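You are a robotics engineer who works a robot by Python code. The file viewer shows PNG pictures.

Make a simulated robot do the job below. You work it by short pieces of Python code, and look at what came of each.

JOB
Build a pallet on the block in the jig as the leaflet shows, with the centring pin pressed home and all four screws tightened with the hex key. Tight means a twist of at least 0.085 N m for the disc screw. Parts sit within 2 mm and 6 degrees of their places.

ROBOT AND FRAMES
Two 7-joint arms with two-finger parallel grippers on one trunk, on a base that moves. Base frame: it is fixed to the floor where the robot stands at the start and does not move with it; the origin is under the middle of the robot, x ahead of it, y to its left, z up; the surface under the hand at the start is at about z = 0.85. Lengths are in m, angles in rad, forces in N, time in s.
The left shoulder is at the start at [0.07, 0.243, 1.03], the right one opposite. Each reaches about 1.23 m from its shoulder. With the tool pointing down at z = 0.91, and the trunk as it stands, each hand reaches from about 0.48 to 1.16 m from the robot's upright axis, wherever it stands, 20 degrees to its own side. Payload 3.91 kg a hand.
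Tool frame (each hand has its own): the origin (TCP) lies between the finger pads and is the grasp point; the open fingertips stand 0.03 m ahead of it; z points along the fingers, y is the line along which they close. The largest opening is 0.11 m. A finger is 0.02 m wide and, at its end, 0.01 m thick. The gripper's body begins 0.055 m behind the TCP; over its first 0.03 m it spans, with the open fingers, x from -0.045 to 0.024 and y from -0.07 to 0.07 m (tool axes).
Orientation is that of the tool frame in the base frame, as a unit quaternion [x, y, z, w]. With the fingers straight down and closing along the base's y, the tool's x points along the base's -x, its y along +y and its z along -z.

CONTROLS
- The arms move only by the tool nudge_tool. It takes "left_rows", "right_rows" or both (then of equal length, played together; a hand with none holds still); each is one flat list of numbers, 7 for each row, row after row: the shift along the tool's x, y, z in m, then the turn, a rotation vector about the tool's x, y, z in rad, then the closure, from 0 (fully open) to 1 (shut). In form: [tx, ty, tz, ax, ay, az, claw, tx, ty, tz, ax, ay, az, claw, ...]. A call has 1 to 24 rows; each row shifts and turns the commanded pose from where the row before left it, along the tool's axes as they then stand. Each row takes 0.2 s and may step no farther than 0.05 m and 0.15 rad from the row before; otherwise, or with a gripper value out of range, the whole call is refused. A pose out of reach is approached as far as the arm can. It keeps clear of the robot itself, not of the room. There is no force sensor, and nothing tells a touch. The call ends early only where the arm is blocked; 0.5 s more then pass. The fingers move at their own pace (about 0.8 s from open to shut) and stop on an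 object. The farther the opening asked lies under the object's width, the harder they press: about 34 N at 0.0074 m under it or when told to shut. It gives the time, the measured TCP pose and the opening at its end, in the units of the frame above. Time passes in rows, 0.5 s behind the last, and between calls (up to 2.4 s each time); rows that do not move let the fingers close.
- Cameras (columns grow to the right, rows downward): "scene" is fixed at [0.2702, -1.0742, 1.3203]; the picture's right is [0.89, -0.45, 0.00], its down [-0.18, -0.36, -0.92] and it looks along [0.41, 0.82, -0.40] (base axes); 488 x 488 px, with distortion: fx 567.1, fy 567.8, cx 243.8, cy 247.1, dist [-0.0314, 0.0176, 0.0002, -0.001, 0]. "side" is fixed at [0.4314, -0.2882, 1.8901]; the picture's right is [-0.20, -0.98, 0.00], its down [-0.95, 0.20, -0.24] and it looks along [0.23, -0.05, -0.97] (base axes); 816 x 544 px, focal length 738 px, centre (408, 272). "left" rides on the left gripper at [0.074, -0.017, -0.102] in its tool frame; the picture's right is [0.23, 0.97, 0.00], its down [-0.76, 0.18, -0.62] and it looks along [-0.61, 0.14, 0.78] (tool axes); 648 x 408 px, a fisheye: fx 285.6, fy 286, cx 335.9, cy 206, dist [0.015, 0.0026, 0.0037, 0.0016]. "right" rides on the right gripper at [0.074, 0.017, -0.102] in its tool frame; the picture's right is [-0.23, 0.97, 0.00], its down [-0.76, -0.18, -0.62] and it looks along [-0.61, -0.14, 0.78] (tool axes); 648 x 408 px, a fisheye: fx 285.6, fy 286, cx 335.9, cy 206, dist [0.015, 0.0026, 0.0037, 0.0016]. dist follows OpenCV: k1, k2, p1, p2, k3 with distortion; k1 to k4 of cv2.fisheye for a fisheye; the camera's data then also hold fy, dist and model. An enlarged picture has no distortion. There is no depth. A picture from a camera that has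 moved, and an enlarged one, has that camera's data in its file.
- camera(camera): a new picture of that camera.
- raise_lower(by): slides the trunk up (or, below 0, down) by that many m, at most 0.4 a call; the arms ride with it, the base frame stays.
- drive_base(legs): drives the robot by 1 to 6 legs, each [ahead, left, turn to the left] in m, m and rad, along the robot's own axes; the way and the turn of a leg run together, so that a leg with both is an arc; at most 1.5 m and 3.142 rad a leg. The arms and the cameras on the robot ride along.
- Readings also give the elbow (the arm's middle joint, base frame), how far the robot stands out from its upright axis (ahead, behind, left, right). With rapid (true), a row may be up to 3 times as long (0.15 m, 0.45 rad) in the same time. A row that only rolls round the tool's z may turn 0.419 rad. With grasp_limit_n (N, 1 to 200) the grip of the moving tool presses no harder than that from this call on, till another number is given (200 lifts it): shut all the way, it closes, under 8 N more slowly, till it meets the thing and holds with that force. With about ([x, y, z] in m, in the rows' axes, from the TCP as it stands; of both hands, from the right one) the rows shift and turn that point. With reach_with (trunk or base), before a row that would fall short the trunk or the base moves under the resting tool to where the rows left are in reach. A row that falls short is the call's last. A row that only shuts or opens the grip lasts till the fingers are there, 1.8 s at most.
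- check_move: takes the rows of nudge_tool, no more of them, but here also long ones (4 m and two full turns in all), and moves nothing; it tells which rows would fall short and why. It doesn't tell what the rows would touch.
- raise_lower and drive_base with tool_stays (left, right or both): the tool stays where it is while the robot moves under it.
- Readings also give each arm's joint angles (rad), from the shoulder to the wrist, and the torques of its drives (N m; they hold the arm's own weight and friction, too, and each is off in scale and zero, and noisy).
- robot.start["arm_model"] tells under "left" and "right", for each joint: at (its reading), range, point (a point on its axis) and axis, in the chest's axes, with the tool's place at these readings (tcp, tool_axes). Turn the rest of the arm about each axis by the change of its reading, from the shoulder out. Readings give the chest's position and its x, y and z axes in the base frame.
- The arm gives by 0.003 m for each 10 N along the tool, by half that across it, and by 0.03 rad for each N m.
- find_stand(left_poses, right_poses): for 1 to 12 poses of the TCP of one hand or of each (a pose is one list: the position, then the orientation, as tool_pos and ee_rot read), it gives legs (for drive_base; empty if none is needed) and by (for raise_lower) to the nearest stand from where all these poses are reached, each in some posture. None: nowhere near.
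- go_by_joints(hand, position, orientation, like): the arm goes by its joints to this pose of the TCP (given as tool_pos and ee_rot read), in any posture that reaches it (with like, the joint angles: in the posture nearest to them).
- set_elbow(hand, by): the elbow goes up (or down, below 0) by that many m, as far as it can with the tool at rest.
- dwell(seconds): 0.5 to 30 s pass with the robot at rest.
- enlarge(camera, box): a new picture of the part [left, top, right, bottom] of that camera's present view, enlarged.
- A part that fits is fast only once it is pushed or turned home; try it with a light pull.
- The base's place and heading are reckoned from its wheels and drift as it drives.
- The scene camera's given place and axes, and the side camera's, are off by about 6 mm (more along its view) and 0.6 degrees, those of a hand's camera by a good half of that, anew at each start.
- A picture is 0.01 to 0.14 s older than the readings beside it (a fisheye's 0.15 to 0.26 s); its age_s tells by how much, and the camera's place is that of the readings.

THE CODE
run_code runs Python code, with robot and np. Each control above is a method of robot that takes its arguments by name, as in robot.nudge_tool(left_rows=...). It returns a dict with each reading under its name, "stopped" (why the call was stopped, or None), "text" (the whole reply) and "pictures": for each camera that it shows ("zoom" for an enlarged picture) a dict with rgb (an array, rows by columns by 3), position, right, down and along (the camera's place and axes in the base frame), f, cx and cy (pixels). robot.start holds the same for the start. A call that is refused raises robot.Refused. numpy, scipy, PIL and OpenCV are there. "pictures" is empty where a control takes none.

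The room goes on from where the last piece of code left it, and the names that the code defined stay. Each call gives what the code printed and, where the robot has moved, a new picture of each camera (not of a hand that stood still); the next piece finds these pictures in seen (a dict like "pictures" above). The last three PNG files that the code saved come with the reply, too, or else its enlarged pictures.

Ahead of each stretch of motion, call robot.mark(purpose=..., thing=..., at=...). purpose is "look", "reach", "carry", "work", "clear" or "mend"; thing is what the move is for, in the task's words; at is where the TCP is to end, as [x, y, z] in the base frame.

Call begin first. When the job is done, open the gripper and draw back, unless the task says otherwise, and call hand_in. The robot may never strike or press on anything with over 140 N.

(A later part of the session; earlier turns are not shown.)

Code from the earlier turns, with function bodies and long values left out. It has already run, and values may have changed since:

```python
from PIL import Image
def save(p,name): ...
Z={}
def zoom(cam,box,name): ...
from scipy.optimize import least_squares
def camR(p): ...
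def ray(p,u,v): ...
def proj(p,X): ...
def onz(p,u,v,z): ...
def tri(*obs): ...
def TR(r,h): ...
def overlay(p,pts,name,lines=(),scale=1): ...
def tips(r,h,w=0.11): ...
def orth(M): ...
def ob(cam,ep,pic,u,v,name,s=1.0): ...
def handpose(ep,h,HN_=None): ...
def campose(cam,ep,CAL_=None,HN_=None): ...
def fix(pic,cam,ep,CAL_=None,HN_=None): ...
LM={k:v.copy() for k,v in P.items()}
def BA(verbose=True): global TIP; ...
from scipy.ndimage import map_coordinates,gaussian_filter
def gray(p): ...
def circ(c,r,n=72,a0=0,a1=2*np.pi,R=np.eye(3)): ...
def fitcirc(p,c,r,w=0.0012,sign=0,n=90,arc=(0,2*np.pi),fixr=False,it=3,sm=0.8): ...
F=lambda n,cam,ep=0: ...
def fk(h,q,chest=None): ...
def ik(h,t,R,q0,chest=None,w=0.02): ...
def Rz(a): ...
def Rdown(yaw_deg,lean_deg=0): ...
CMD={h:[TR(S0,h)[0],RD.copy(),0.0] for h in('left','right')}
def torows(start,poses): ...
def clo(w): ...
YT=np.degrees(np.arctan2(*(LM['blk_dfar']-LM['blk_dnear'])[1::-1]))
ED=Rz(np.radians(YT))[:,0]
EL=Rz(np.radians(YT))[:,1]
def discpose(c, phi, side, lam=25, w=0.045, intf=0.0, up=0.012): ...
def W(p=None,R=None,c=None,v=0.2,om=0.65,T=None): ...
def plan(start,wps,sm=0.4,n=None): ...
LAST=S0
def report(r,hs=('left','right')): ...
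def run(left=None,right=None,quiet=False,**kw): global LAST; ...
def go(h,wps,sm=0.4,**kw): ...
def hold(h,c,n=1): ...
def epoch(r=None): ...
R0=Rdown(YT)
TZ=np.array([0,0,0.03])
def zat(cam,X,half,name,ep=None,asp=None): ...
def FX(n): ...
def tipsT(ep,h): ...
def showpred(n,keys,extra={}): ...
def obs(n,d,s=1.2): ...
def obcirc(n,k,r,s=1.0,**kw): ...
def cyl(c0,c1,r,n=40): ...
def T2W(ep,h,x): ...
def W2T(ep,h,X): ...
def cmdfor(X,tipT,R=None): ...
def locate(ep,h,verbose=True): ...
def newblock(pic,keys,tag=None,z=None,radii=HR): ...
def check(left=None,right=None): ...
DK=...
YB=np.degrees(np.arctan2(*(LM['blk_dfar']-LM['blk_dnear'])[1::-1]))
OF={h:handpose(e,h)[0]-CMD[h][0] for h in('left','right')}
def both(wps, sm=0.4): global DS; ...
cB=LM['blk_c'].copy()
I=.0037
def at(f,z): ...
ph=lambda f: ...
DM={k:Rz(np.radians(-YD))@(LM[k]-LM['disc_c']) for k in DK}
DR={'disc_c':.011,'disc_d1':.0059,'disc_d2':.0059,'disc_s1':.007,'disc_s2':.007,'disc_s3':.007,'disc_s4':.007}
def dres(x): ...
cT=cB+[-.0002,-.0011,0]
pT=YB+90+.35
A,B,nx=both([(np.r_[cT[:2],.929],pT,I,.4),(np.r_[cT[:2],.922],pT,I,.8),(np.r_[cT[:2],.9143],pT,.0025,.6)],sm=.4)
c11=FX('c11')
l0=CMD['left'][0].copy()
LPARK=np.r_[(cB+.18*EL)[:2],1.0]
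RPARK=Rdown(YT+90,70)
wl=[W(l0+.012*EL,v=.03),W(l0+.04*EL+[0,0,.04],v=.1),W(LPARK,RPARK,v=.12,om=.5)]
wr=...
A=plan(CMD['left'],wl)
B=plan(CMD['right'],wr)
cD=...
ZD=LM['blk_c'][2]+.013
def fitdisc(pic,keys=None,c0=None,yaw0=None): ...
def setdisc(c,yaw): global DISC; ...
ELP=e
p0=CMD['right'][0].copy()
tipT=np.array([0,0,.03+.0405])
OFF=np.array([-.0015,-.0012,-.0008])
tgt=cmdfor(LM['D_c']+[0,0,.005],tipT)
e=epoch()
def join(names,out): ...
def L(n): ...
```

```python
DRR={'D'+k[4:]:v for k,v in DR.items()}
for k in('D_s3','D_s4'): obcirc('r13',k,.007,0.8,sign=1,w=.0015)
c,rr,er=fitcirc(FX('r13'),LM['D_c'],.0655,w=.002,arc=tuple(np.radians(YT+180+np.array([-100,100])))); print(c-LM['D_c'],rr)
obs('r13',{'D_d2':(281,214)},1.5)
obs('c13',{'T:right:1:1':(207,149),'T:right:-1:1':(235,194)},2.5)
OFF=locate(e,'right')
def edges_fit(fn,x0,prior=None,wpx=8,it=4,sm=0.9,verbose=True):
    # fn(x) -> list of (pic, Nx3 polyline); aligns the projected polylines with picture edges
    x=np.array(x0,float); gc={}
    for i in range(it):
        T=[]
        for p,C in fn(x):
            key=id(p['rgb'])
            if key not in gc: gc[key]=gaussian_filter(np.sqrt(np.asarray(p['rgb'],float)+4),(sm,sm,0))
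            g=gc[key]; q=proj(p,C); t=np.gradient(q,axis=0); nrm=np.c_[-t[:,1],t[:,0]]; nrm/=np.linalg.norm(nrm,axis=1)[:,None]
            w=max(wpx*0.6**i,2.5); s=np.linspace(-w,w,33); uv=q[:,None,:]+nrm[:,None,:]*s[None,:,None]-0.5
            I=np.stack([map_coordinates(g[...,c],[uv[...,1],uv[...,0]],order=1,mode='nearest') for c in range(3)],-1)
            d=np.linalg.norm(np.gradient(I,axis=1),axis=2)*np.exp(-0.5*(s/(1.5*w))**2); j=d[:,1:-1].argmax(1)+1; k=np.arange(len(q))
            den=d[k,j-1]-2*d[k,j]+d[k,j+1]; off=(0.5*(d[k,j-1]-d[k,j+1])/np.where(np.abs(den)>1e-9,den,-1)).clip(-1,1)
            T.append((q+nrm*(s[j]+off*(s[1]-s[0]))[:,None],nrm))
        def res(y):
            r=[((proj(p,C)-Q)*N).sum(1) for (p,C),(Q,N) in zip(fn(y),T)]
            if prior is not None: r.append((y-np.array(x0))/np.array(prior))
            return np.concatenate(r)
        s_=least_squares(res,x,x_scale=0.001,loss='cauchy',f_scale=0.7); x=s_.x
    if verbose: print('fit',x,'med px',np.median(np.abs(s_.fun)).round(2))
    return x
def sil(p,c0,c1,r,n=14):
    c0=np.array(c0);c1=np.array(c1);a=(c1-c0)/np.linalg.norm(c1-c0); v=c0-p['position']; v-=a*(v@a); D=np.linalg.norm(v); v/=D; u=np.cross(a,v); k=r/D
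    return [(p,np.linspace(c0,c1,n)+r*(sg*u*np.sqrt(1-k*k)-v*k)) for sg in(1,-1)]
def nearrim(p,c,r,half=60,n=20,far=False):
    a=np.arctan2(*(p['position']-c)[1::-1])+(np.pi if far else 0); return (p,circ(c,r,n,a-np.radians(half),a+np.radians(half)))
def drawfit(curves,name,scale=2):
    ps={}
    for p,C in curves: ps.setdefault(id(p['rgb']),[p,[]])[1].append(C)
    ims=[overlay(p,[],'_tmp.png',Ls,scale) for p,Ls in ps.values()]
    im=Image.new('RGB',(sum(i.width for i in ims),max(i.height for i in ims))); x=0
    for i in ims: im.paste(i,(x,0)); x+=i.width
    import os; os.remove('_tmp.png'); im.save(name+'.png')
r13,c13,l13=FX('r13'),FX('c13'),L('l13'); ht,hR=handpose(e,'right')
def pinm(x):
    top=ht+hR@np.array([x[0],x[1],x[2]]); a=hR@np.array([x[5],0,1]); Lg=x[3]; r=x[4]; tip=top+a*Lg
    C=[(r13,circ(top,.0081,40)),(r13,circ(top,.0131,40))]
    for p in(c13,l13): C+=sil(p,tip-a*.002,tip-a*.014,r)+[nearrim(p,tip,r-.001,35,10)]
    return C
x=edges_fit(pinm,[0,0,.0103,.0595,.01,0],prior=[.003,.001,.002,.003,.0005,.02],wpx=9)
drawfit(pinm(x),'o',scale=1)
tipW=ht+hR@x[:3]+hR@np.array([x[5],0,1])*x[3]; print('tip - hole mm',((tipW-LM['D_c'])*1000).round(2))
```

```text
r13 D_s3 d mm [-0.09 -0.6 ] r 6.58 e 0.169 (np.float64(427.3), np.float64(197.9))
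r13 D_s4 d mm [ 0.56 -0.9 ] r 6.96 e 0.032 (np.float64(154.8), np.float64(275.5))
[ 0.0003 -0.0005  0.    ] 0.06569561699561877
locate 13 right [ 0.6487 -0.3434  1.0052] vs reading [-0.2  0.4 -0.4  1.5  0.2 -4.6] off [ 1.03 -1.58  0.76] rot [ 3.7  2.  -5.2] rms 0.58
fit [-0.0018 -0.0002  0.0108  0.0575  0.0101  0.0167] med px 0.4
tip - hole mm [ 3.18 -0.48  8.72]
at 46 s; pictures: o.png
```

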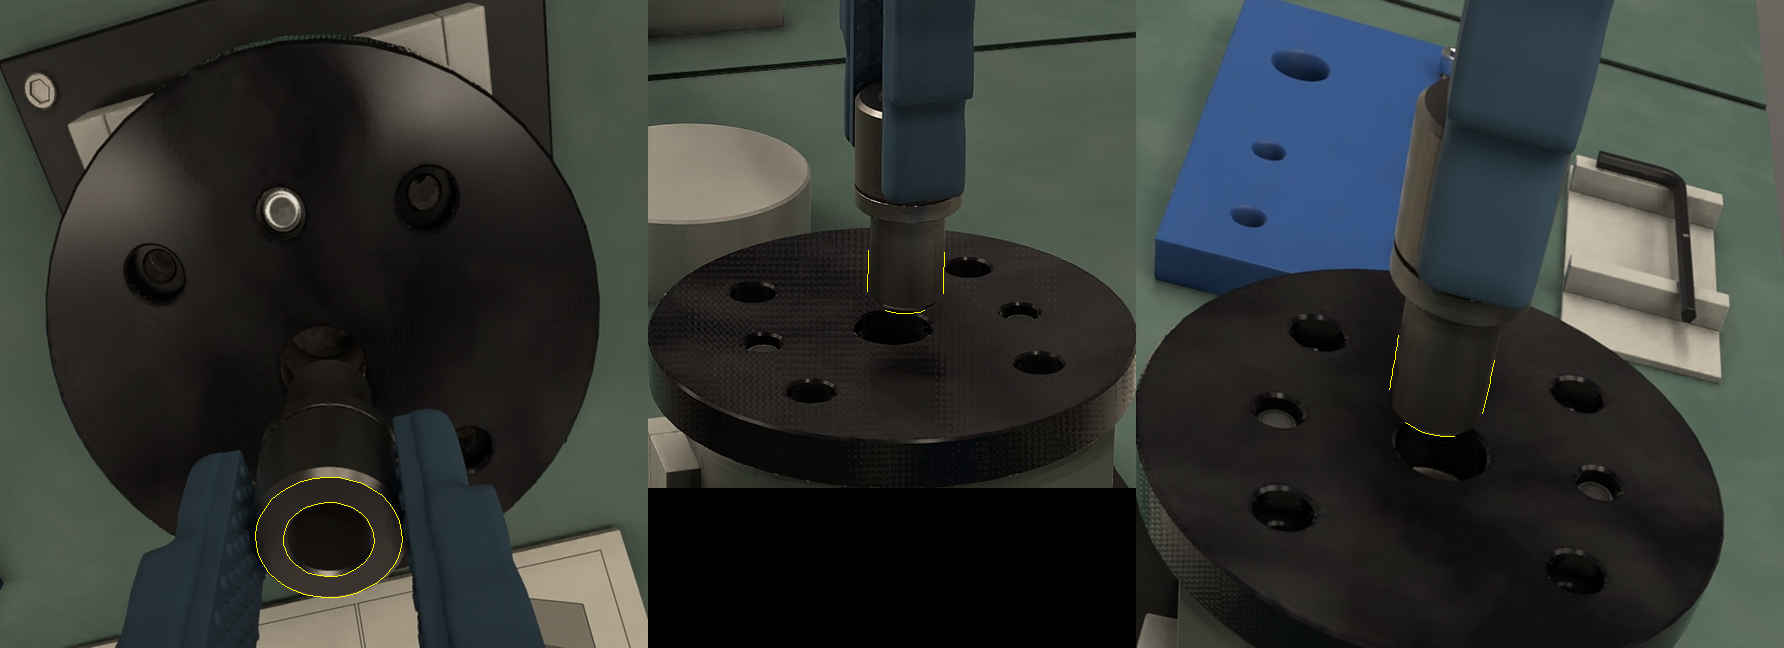

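```python
d=LM['D_c']-tipW+[-.0002,0,0]; p0=CMD['right'][0].copy(); b=p0+d; PINB=b.copy()
r=go('right',[W(b+[0,0,.003],v=.015),W(b-[0,0,.003],v=.012),W(b-[0,0,.016],v=.025)],quiet=True); report(r,['right'])
if np.linalg.norm(TR(r,'right')[0]-CMD['right'][0])<.004:
    robot.mark(purpose='work',thing='centring pin, pressed home',at=(b-[0,0,.0275]).tolist())
    r=go('right',[W(b-[0,0,.031],v=.02)])
e=epoch()
zat('scene',LM['D_c']+[0,0,.01],41,'c14'); zat('left',LM['D_c']+[0,0,.01],54,'l14',ep=ELP); zat('right',LM['D_c'],100,'r14')
showpred('c14',[k for k in LM if k.startswith('D_')],tipsT(e,'right'))
```

```text
right t=48.1 [ 0.644  -0.3435  0.9809] err mm [-0.3 -2.1  1.2] rot mrad [-2.2 -1.8 -2.7] w 0.0283 
   q [-0.49, 2.262, 0.527, 2.079, -1.073, 1.229, -2.162] tq [36.26, 32.74, 18.59, -5.21, 0.58, 0.28, -0.35] elb [0.2667, -0.6504, 1.3247]
right t=49.3 [ 0.6444 -0.3434  0.9694] err mm [ 0.1 -2.   4.7] rot mrad [ 1.6 -4.2 -0.7] w 0.0283 
   q [-0.501, 2.258, 0.518, 2.086, -1.089, 1.21, -2.157] tq [31.58, 30.58, 13.34, -4.03, 0.77, 0.78, -0.41] elb [0.272, -0.6466, 1.321]
c14 D_c 245.6 276.2
c14 D_d1 372.4 260.6
c14 D_d2 116.0 292.0
c14 D_s1 390.9 312.0
c14 D_s2 320.6 216.3
c14 D_s3 106.0 241.7
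c14 D_s4 164.2 340.8
c14 T:right:1:1 191.9 221.2
c14 T:right:1:-1 260.9 213.4
c14 T:right:-1:1 219.9 267.8
c14 T:right:-1:-1 290.8 259.6
at 49 s; pictures: scene, right, side, c14.png, l14.png, r14.png
```

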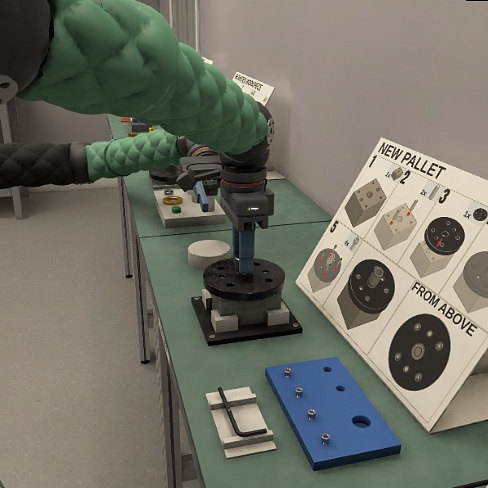

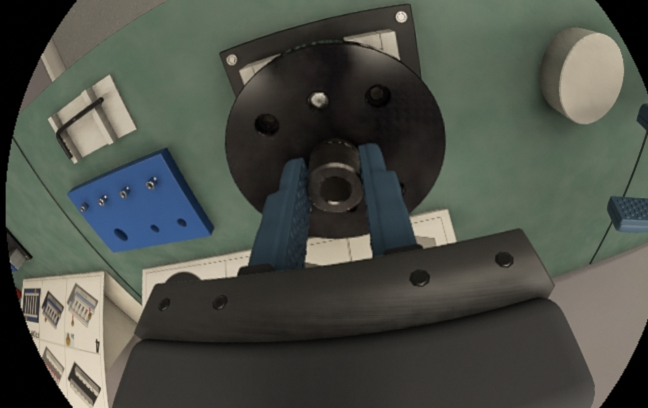

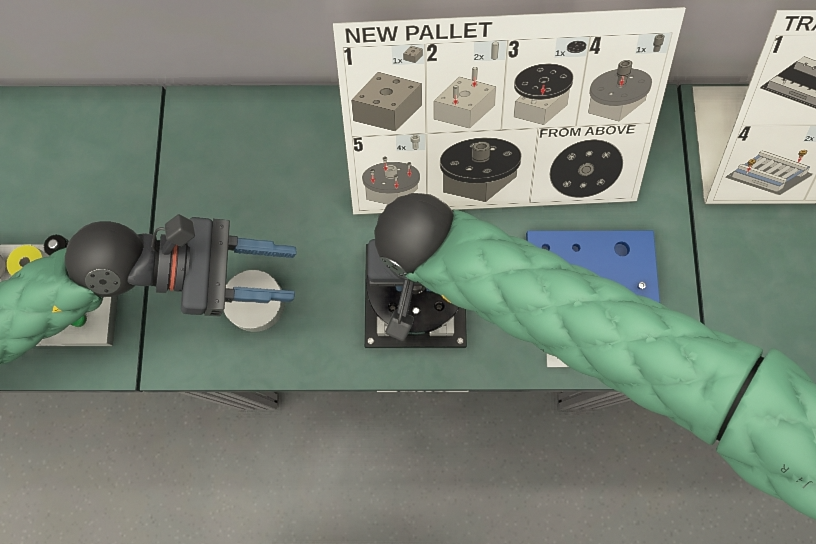

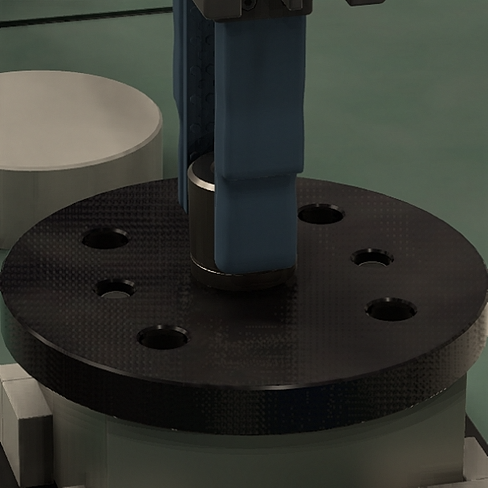

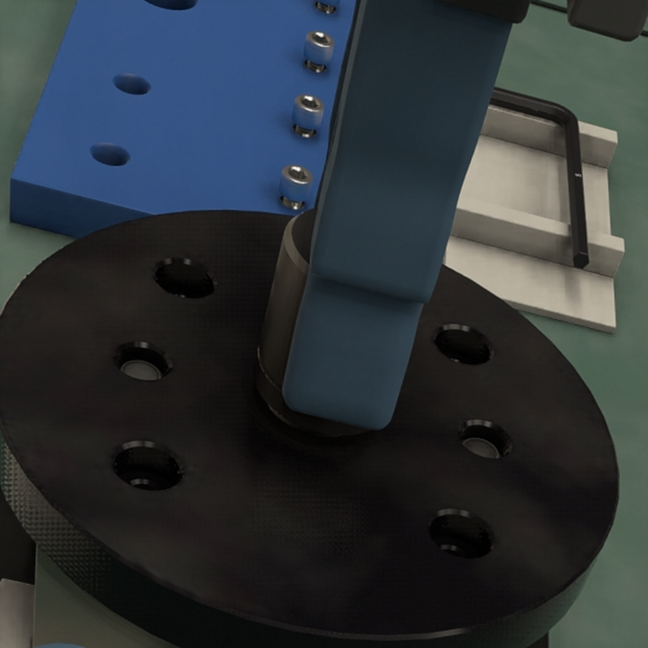

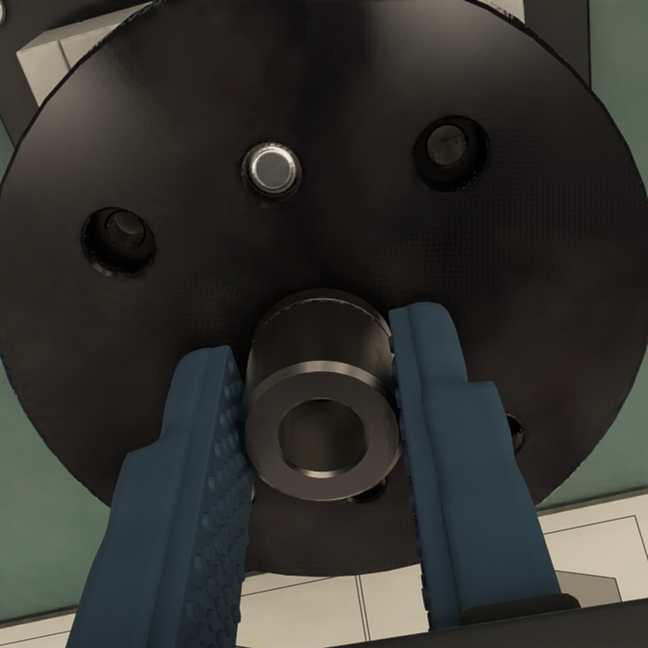

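```python
def bright(p,g=0.55,k=1.0):
    q=dict(p); q['rgb']=(255*np.clip(k*np.asarray(p['rgb'],float)/255,0,1)**g).astype(np.uint8); return q
def crop(p,X,half,scale):
    u,v=proj(p,X)[0]; u0,v0=int(u-half),int(v-half); q=dict(p)
    im=Image.fromarray(np.asarray(p['rgb']).astype(np.uint8)).crop((u0,v0,u0+2*half,v0+2*half)).resize((int(2*half*scale),)*2,Image.BICUBIC)
    q.update(rgb=np.array(im),f=p['f']*scale,cx=(p['cx']-u0)*scale,cy=(p['cy']-v0)*scale); return q
c14=bright(crop(FX('c14'),LM['D_c']+[0,0,.005],90,4),.6,2.5); l14=bright(crop(L('l14'),LM['D_c']+[0,0,.005],120,3),.6,2.5)
drawfit([nearrim(p,LM['D_c'],.0145,90,40) for p in(c14,l14)],'o',1)
```

```text
at 49 s; pictures: o.png
```

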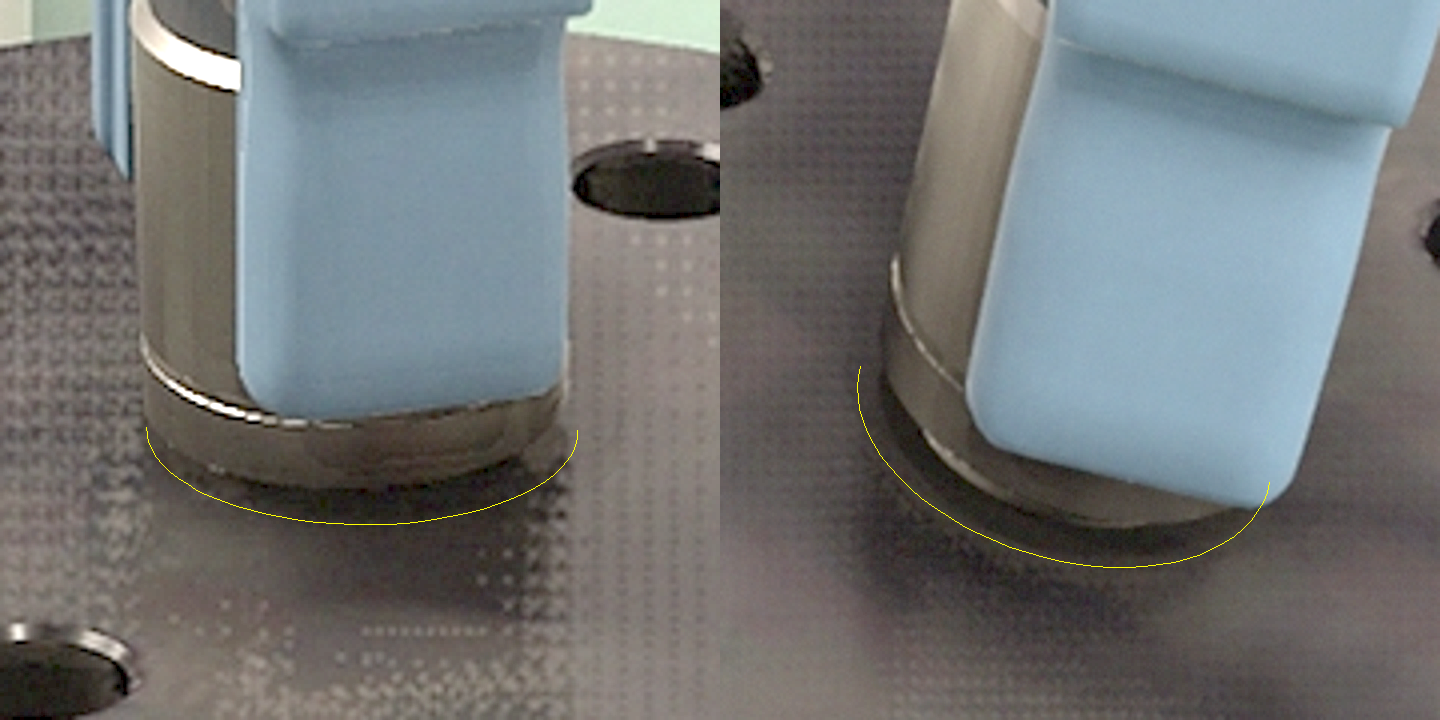

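```python
r=go('right',[W(PINB-[0,0,.041],v=.015)])
e=epoch()
zat('scene',LM['D_c']+[0,0,.01],41,'c15'); zat('left',LM['D_c']+[0,0,.01],54,'l15',ep=ELP)
c14=bright(crop(FX('c15'),LM['D_c']+[0,0,.005],90,4),.6,2.5); l14=bright(crop(L('l15'),LM['D_c']+[0,0,.005],120,3),.6,2.5)
drawfit([nearrim(p,LM['D_c'],.0145,90,40) for p in(c14,l14)],'o',1)
```

```text
right t=50.6 [ 0.6437 -0.3425  0.9641] err mm [-0.6 -1.1  9.4] rot mrad [-0.4 -4.  -0.7] w 0.0282 
   q [-0.511, 2.26, 0.517, 2.087, -1.096, 1.201, -2.155] tq [23.49, 31.32, 9.53, -2.81, 1.24, -0.42, -0.42] elb [0.2739, -0.6494, 1.3191]
at 51 s; pictures: scene, right, side, c15.png, l15.png, o.png
```

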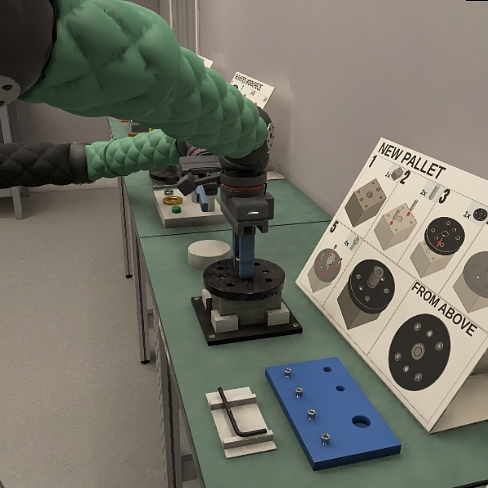

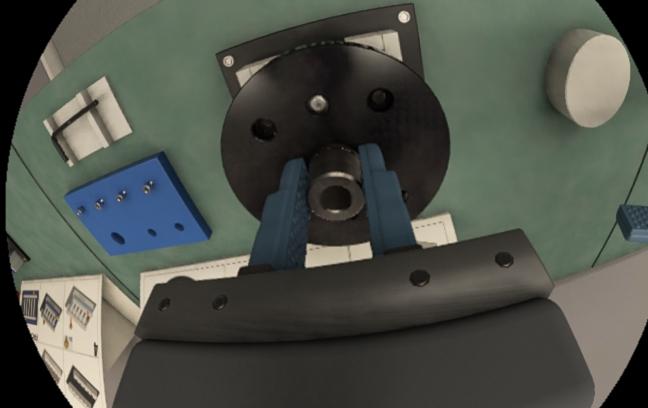

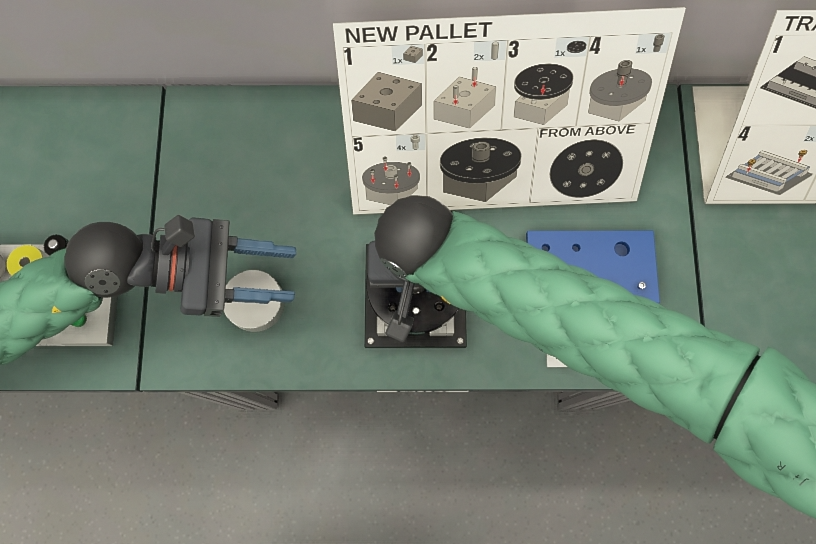

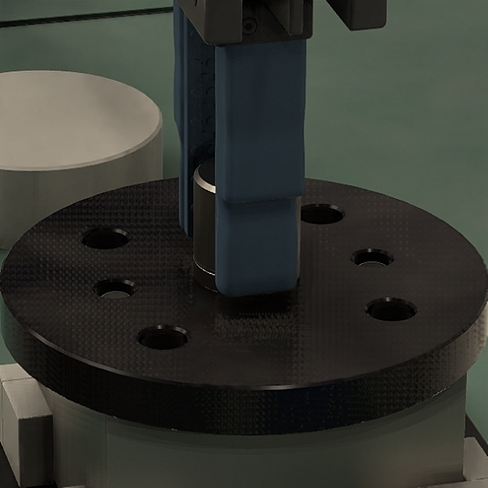

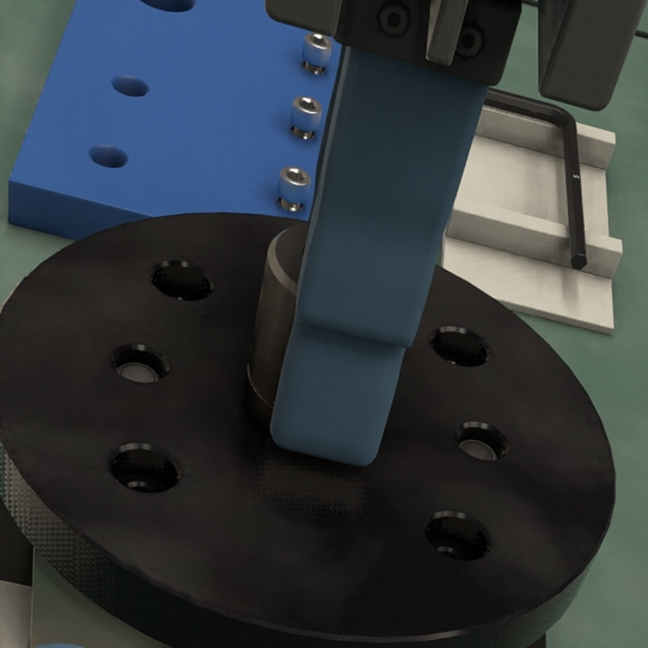

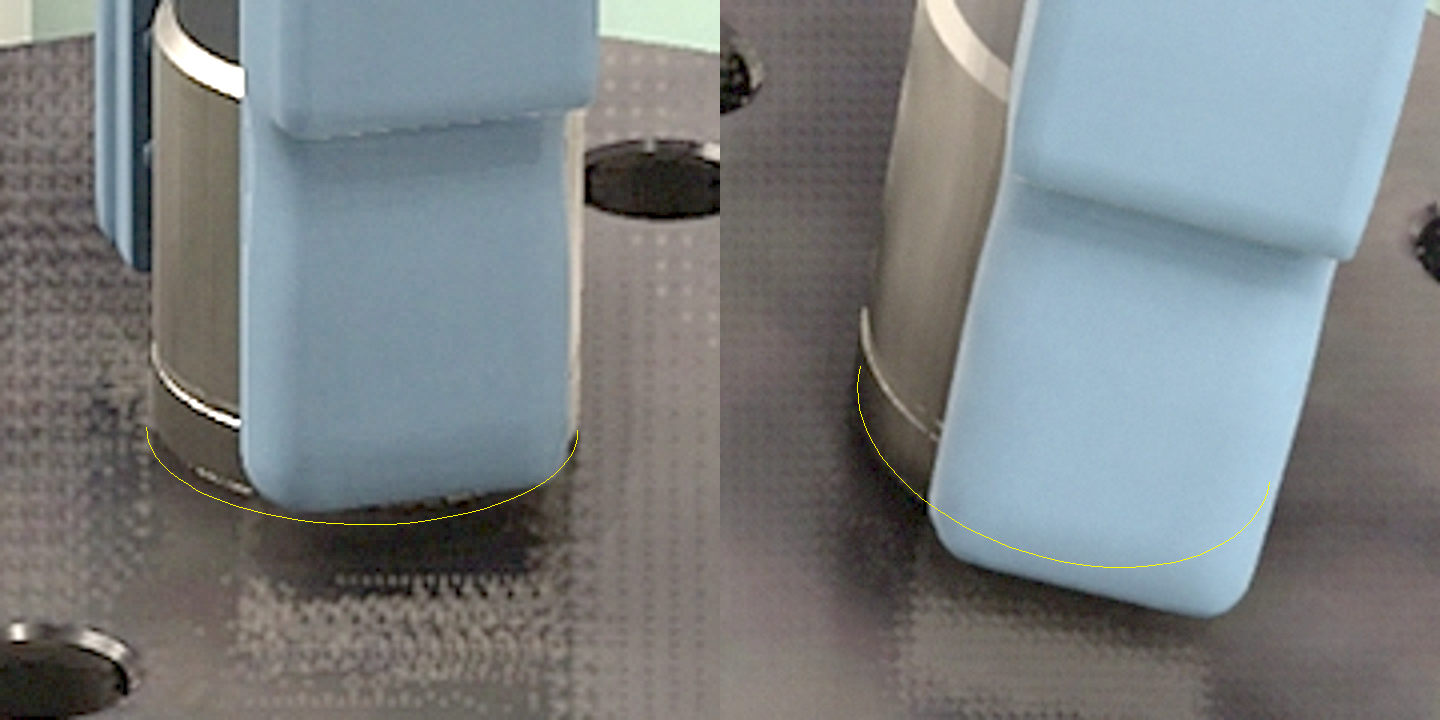

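```python
p0=CMD['right'][0].copy()
xy=LM['D_c'][:2]-np.array([-.0002,-.0016])
robot.mark(purpose='work',thing='centring pin, pressed home',at=[*LM['D_c'][:2].tolist(),.986])
A=plan(CMD['right'],[W(p0+[0,0,.008],v=.04),W(p0+[0,0,.010],c=clo(.038),T=.3),W(np.r_[xy,.993],v=.06),W(np.r_[xy,.995],c=clo(.010),T=.3),W(np.r_[xy,.994],T=.4),W(np.r_[xy,.970],v=.02)],sm=.3)
r=run(right=A)
e=epoch()
zat('scene',LM['D_c']+[0,0,.01],41,'c15'); zat('left',LM['D_c']+[0,0,.01],54,'l15',ep=ELP)
c14=bright(crop(FX('c15'),LM['D_c']+[0,0,.005],90,4),.6,2.5); l14=bright(crop(L('l15'),LM['D_c']+[0,0,.005],120,3),.6,2.5)
drawfit([nearrim(p,LM['D_c'],.0145,90,40) for p in(c14,l14)],'o',1)
```

```text
right t=54.2 [ 0.6453 -0.3436  0.9883] err mm [-1.1 -2.2 18.3] rot mrad [-0.2 -2.  -0.7] w 0.0104 
   q [-0.494, 2.265, 0.532, 2.063, -1.061, 1.236, -2.176] tq [4.05, 27.16, -7.21, -0.39, -1.0, -1.1, -0.46] elb [0.2696, -0.6463, 1.3259]
at 54 s; pictures: scene, right, side, c15.png, l15.png, o.png
```

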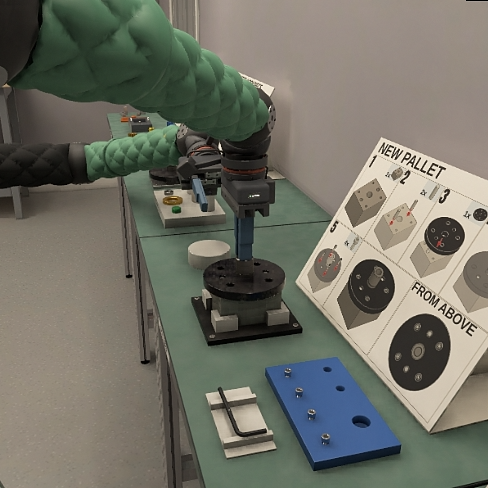

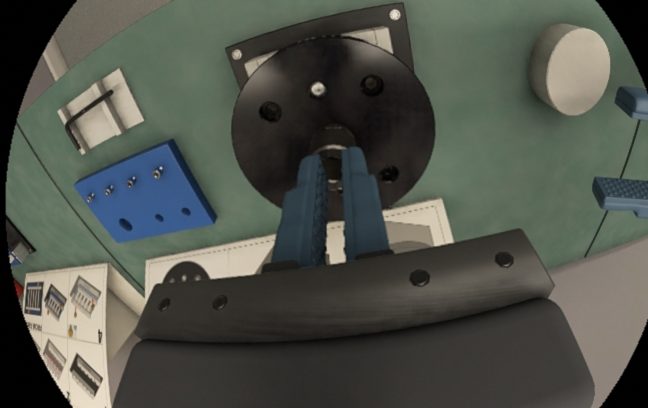

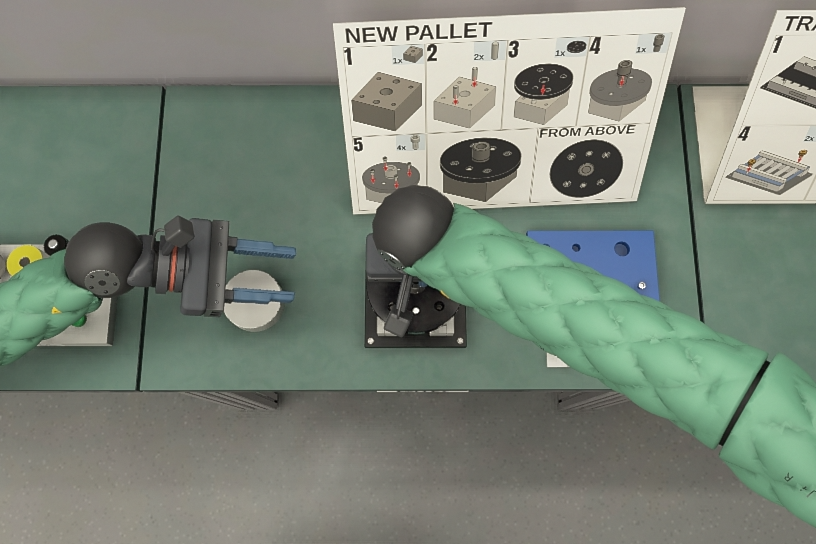

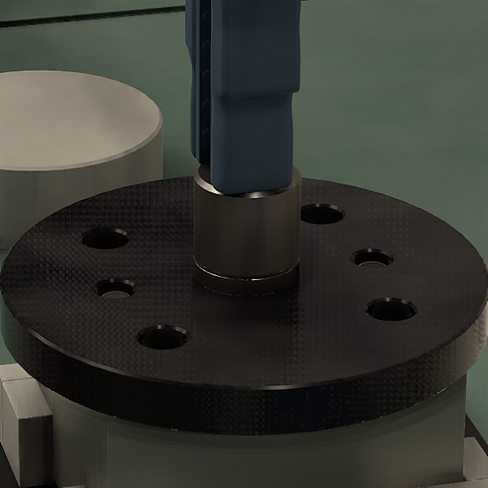

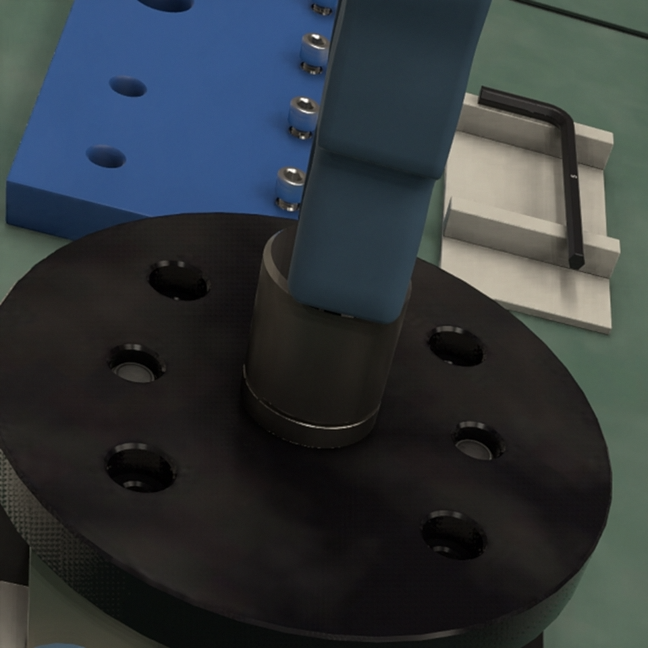

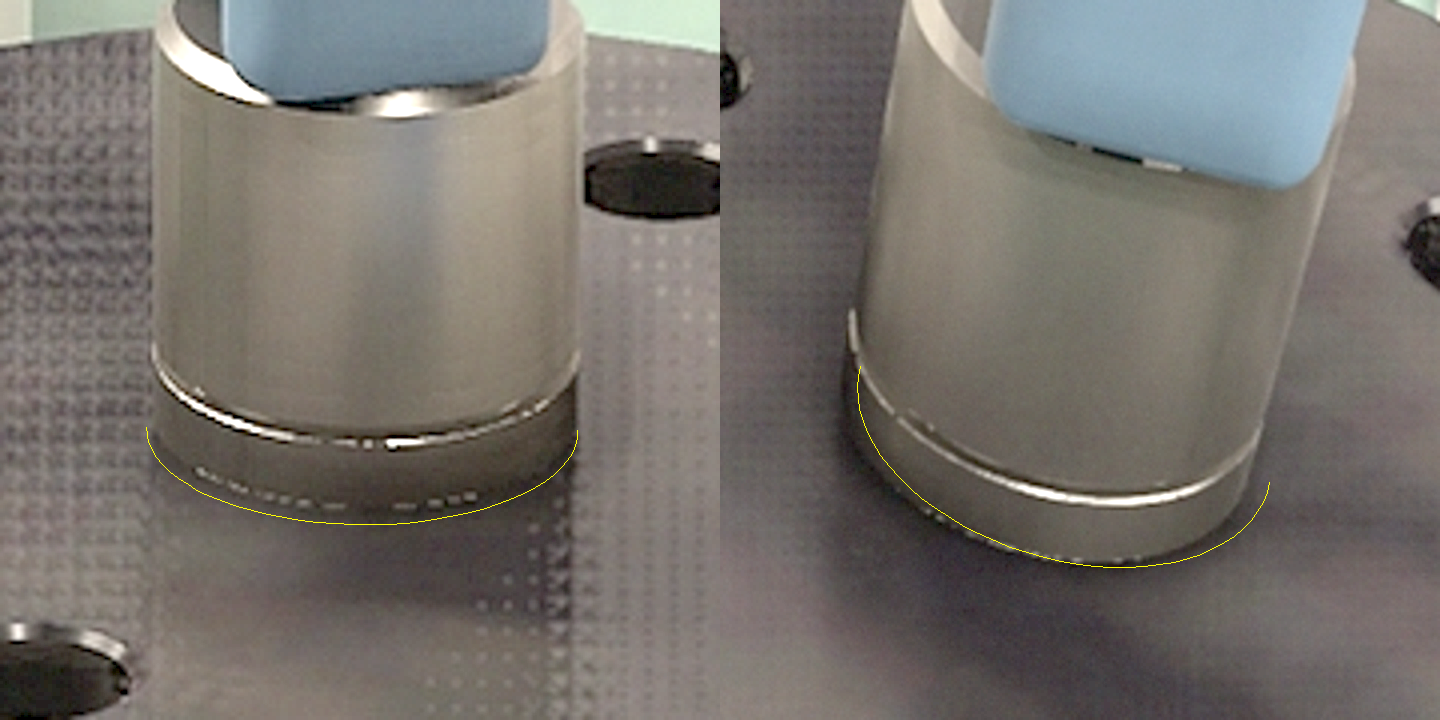

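```python
ZD=0.9291
p0=CMD['right'][0].copy()
OFFT=np.array([0,-.0004,-.0004]); GD=.0042
tgt=LM['sc1']+TZ-[0,0,GD]
robot.mark(purpose='reach',thing='first screw',at=tgt.tolist())
r=go('right',[W(p0+[0,0,.03],v=.06),W(p0+[-.008,-.07,.035],c=clo(.022)),W(tgt-OFFT+[0,.025,.05]),W(tgt-OFFT+[0,0,.02],v=.15),W(tgt-OFFT,v=.04)])
e=epoch()
zat('side',np.r_[cB[:2],ZD],57,'s16'); zat('right',LM['sc1']+.03*-EL+.012*ED,130,'r16'); zat('scene',LM['sc1']+[0,-.01,0],41,'c16')
for n in('r16','c16'): showpred(n,['sc1','sc2','sc3','trayNL'],tipsT(e,'right'))
setdisc(*fitdisc(FX('s16'),[k for k in DK if k!='disc_c'],np.r_[DISC[0][:2],ZD]))
```

```text
right t=57.1 [ 0.6167 -0.5312  0.8983] err mm [-0.4 -1.4 -0.8] rot mrad [ 0.2  2.  -0.7] w 0.0219 
   q [-0.342, 1.918, 0.276, 2.03, -1.316, 1.349, -2.396] tq [31.57, 50.11, 23.86, -3.68, 0.09, 0.8, -0.39] elb [0.1696, -0.749, 1.1932]
r16 sc1 452.2 272.5
r16 sc2 292.3 304.6
r16 sc3 144.6 334.5
r16 trayNL 534.1 150.8
r16 T:right:1:1 484.7 221.3
r16 T:right:1:-1 498.4 284.7
r16 T:right:-1:1 395.1 240.4
r16 T:right:-1:-1 415.1 301.1
c16 sc1 218.1 220.0
c16 sc2 285.0 336.8
c16 sc3 359.7 466.7
c16 trayNL 87.3 205.2
c16 T:right:1:1 161.4 216.8
c16 T:right:1:-1 240.9 204.4
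c16 T:right:-1:1 194.2 276.5
c16 T:right:-1:-1 275.7 263.4
disc [ 0.6461 -0.3429  0.9291] -10.73 res [0.01 0.07 0.13 0.1  0.09 0.03]
at 57 s; pictures: scene, right, side, s16.png, r16.png, c16.png
```

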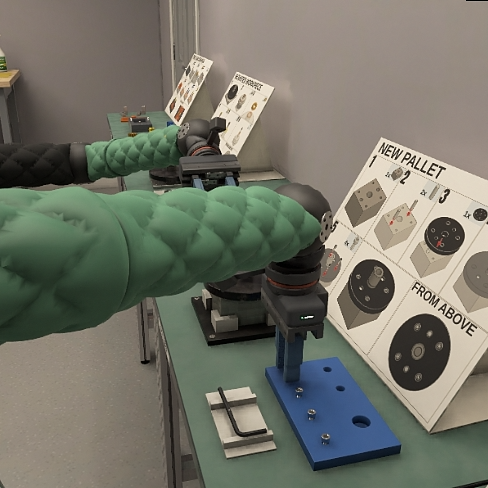

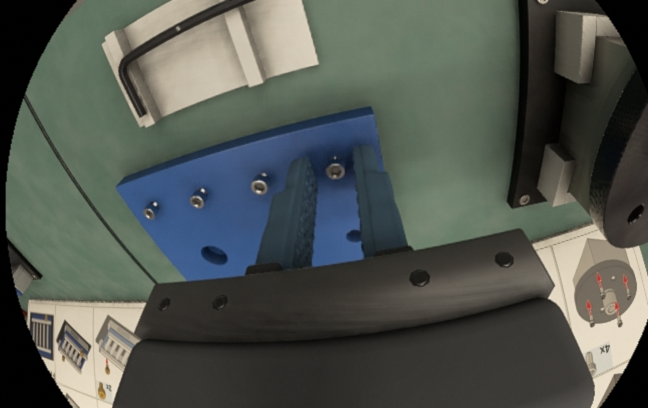

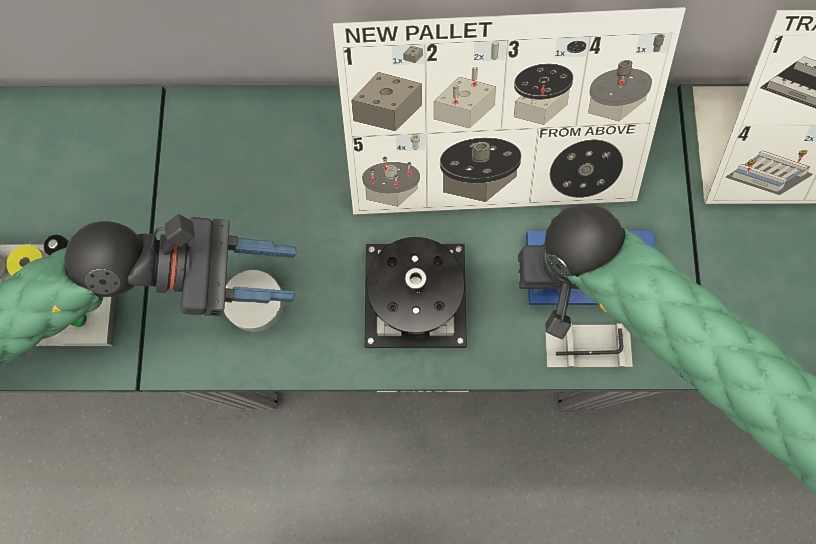

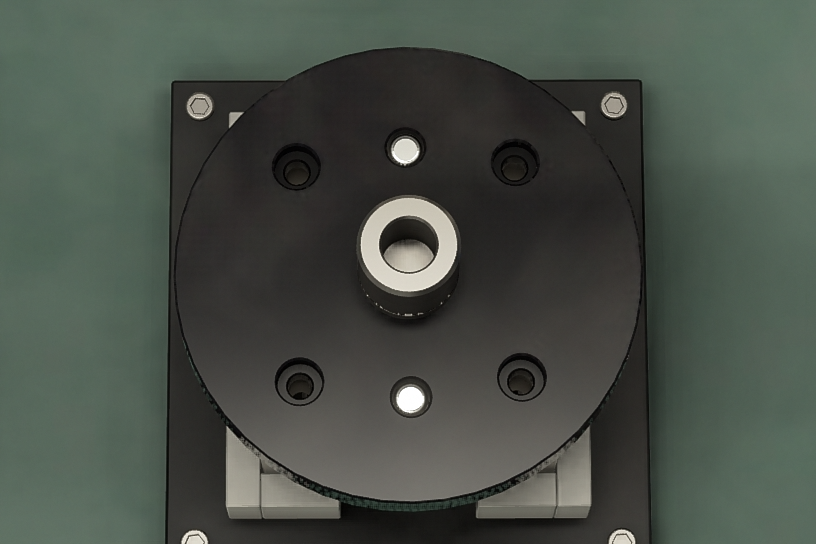

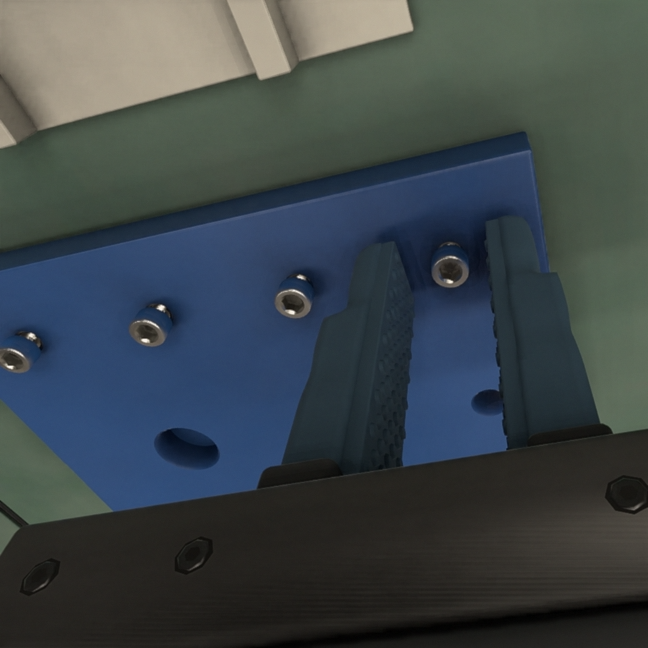

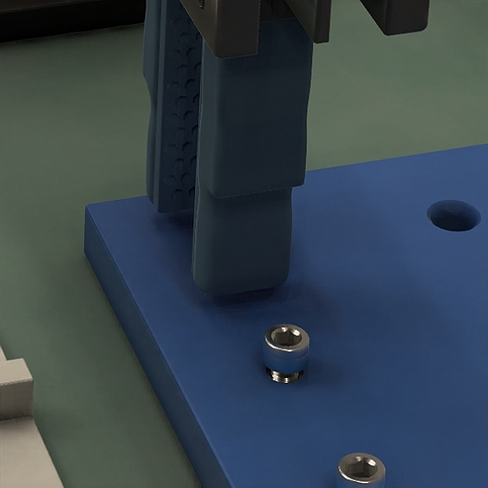

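```python
def carry_screw(hole,off,name):
    global e
    run(right=hold('right',clo(.002),1),quiet=True); print('width',LAST['right_width'])
    p0=CMD['right'][0].copy()
    tgt=LM[hole]+[0,0,.003+.046]-np.array(off)
    robot.mark(purpose='carry',thing=name,at=(LM[hole]+[0,0,.0315]).tolist())
    u=(tgt-p0)*[1,1,0]; u/=np.linalg.norm(u)
    zt=1.017 if hole in('D_s2','D_s3') else 0.995
    r=go('right',[W(p0+[0,0,.02],v=.06),W(np.r_[(p0+.05*u)[:2],zt-.008]),W(np.r_[(tgt-.008*u)[:2],zt]),W(tgt+[0,0,.012],v=.12),W(tgt,v=.05)])
    e=epoch(); snap(hole)
def snap(hole,dz=.004):
    zat('right',LM[hole],54,'rz'); zat('right',LM['D_c'],125,'rw'); zat('scene',LM[hole]*.6+LM['D_c']*.4+[0,0,.006],41,'cz'); zat('left',LM[hole]*.6+LM['D_c']*.4+[0,0,dz],54,'lz',ep=ELP)
carry_screw('D_s2',[-.001,-.0018,0],'first screw')
for n in('rz','cz','lz'): save(bright(Z[n],.7,1.5),n+'.png')
```

```text
width 0.0084
right t=60.8 [ 0.6852 -0.3181  0.9794] err mm [ 1.8 -1.8  1.3] rot mrad [ 2.2  1.8 -0.7] w 0.0084 
   q [-0.562, 2.346, 0.562, 1.997, -1.026, 1.196, -2.185] tq [43.15, 27.98, 19.43, -7.33, -0.07, 0.71, -0.35] elb [0.306, -0.6134, 1.336]
at 61 s; pictures: scene, right, side, rz.png, cz.png, lz.png
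```

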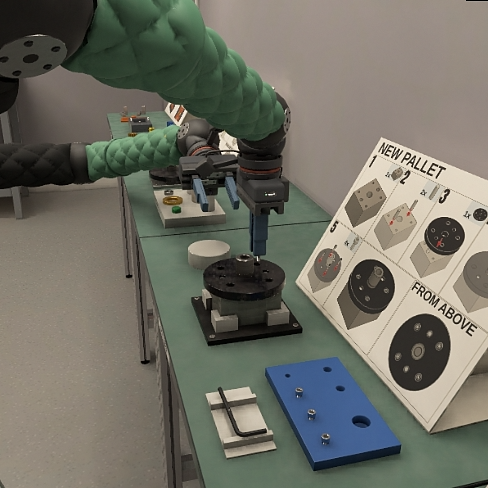

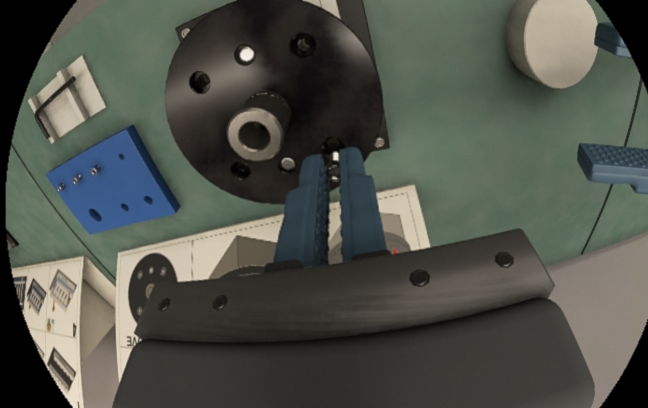

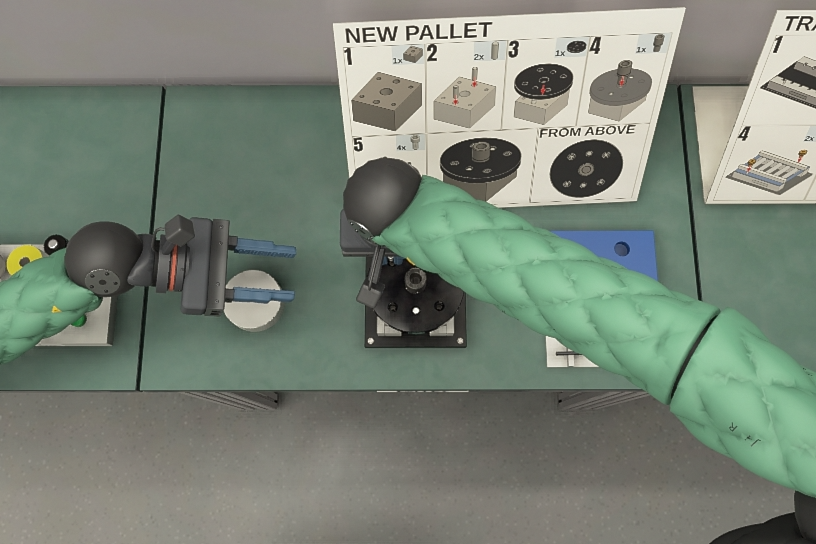

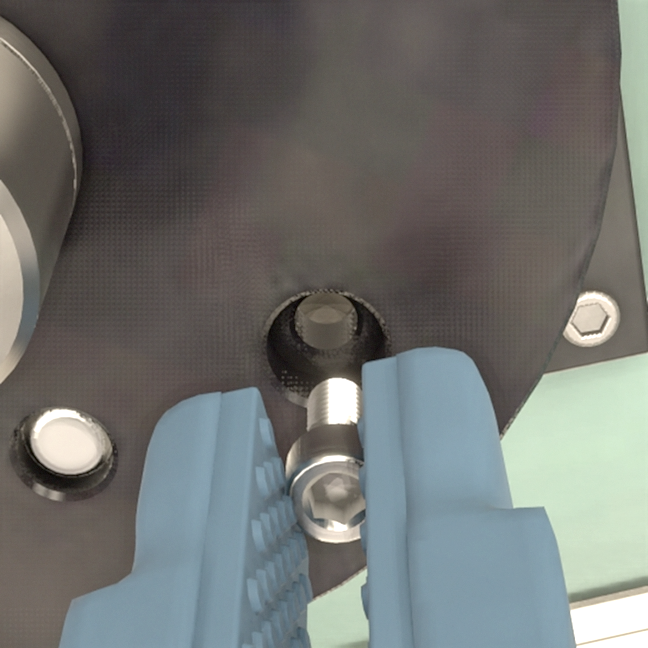

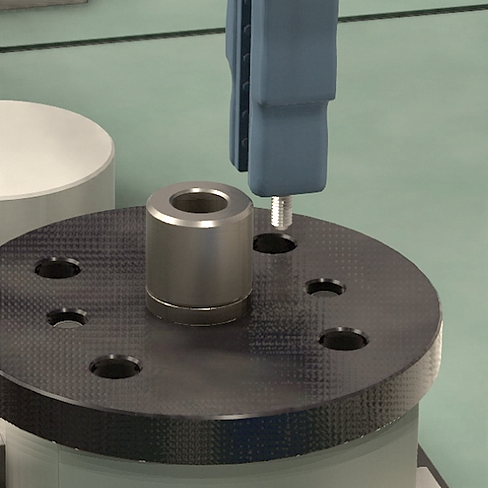

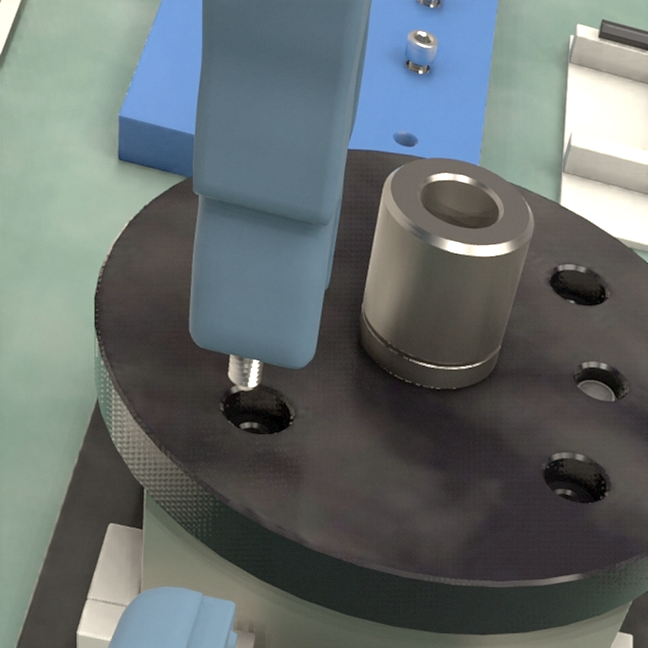

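```python
from matplotlib.path import Path as MPath
```

```text
Traceback (most recent call last):
  File "code40", line 2, in <module>
    from matplotlib.path import Path as MPath
ModuleNotFoundError: No module named 'matplotlib'
at 61 s; pictures: none, as the robot has not moved
```

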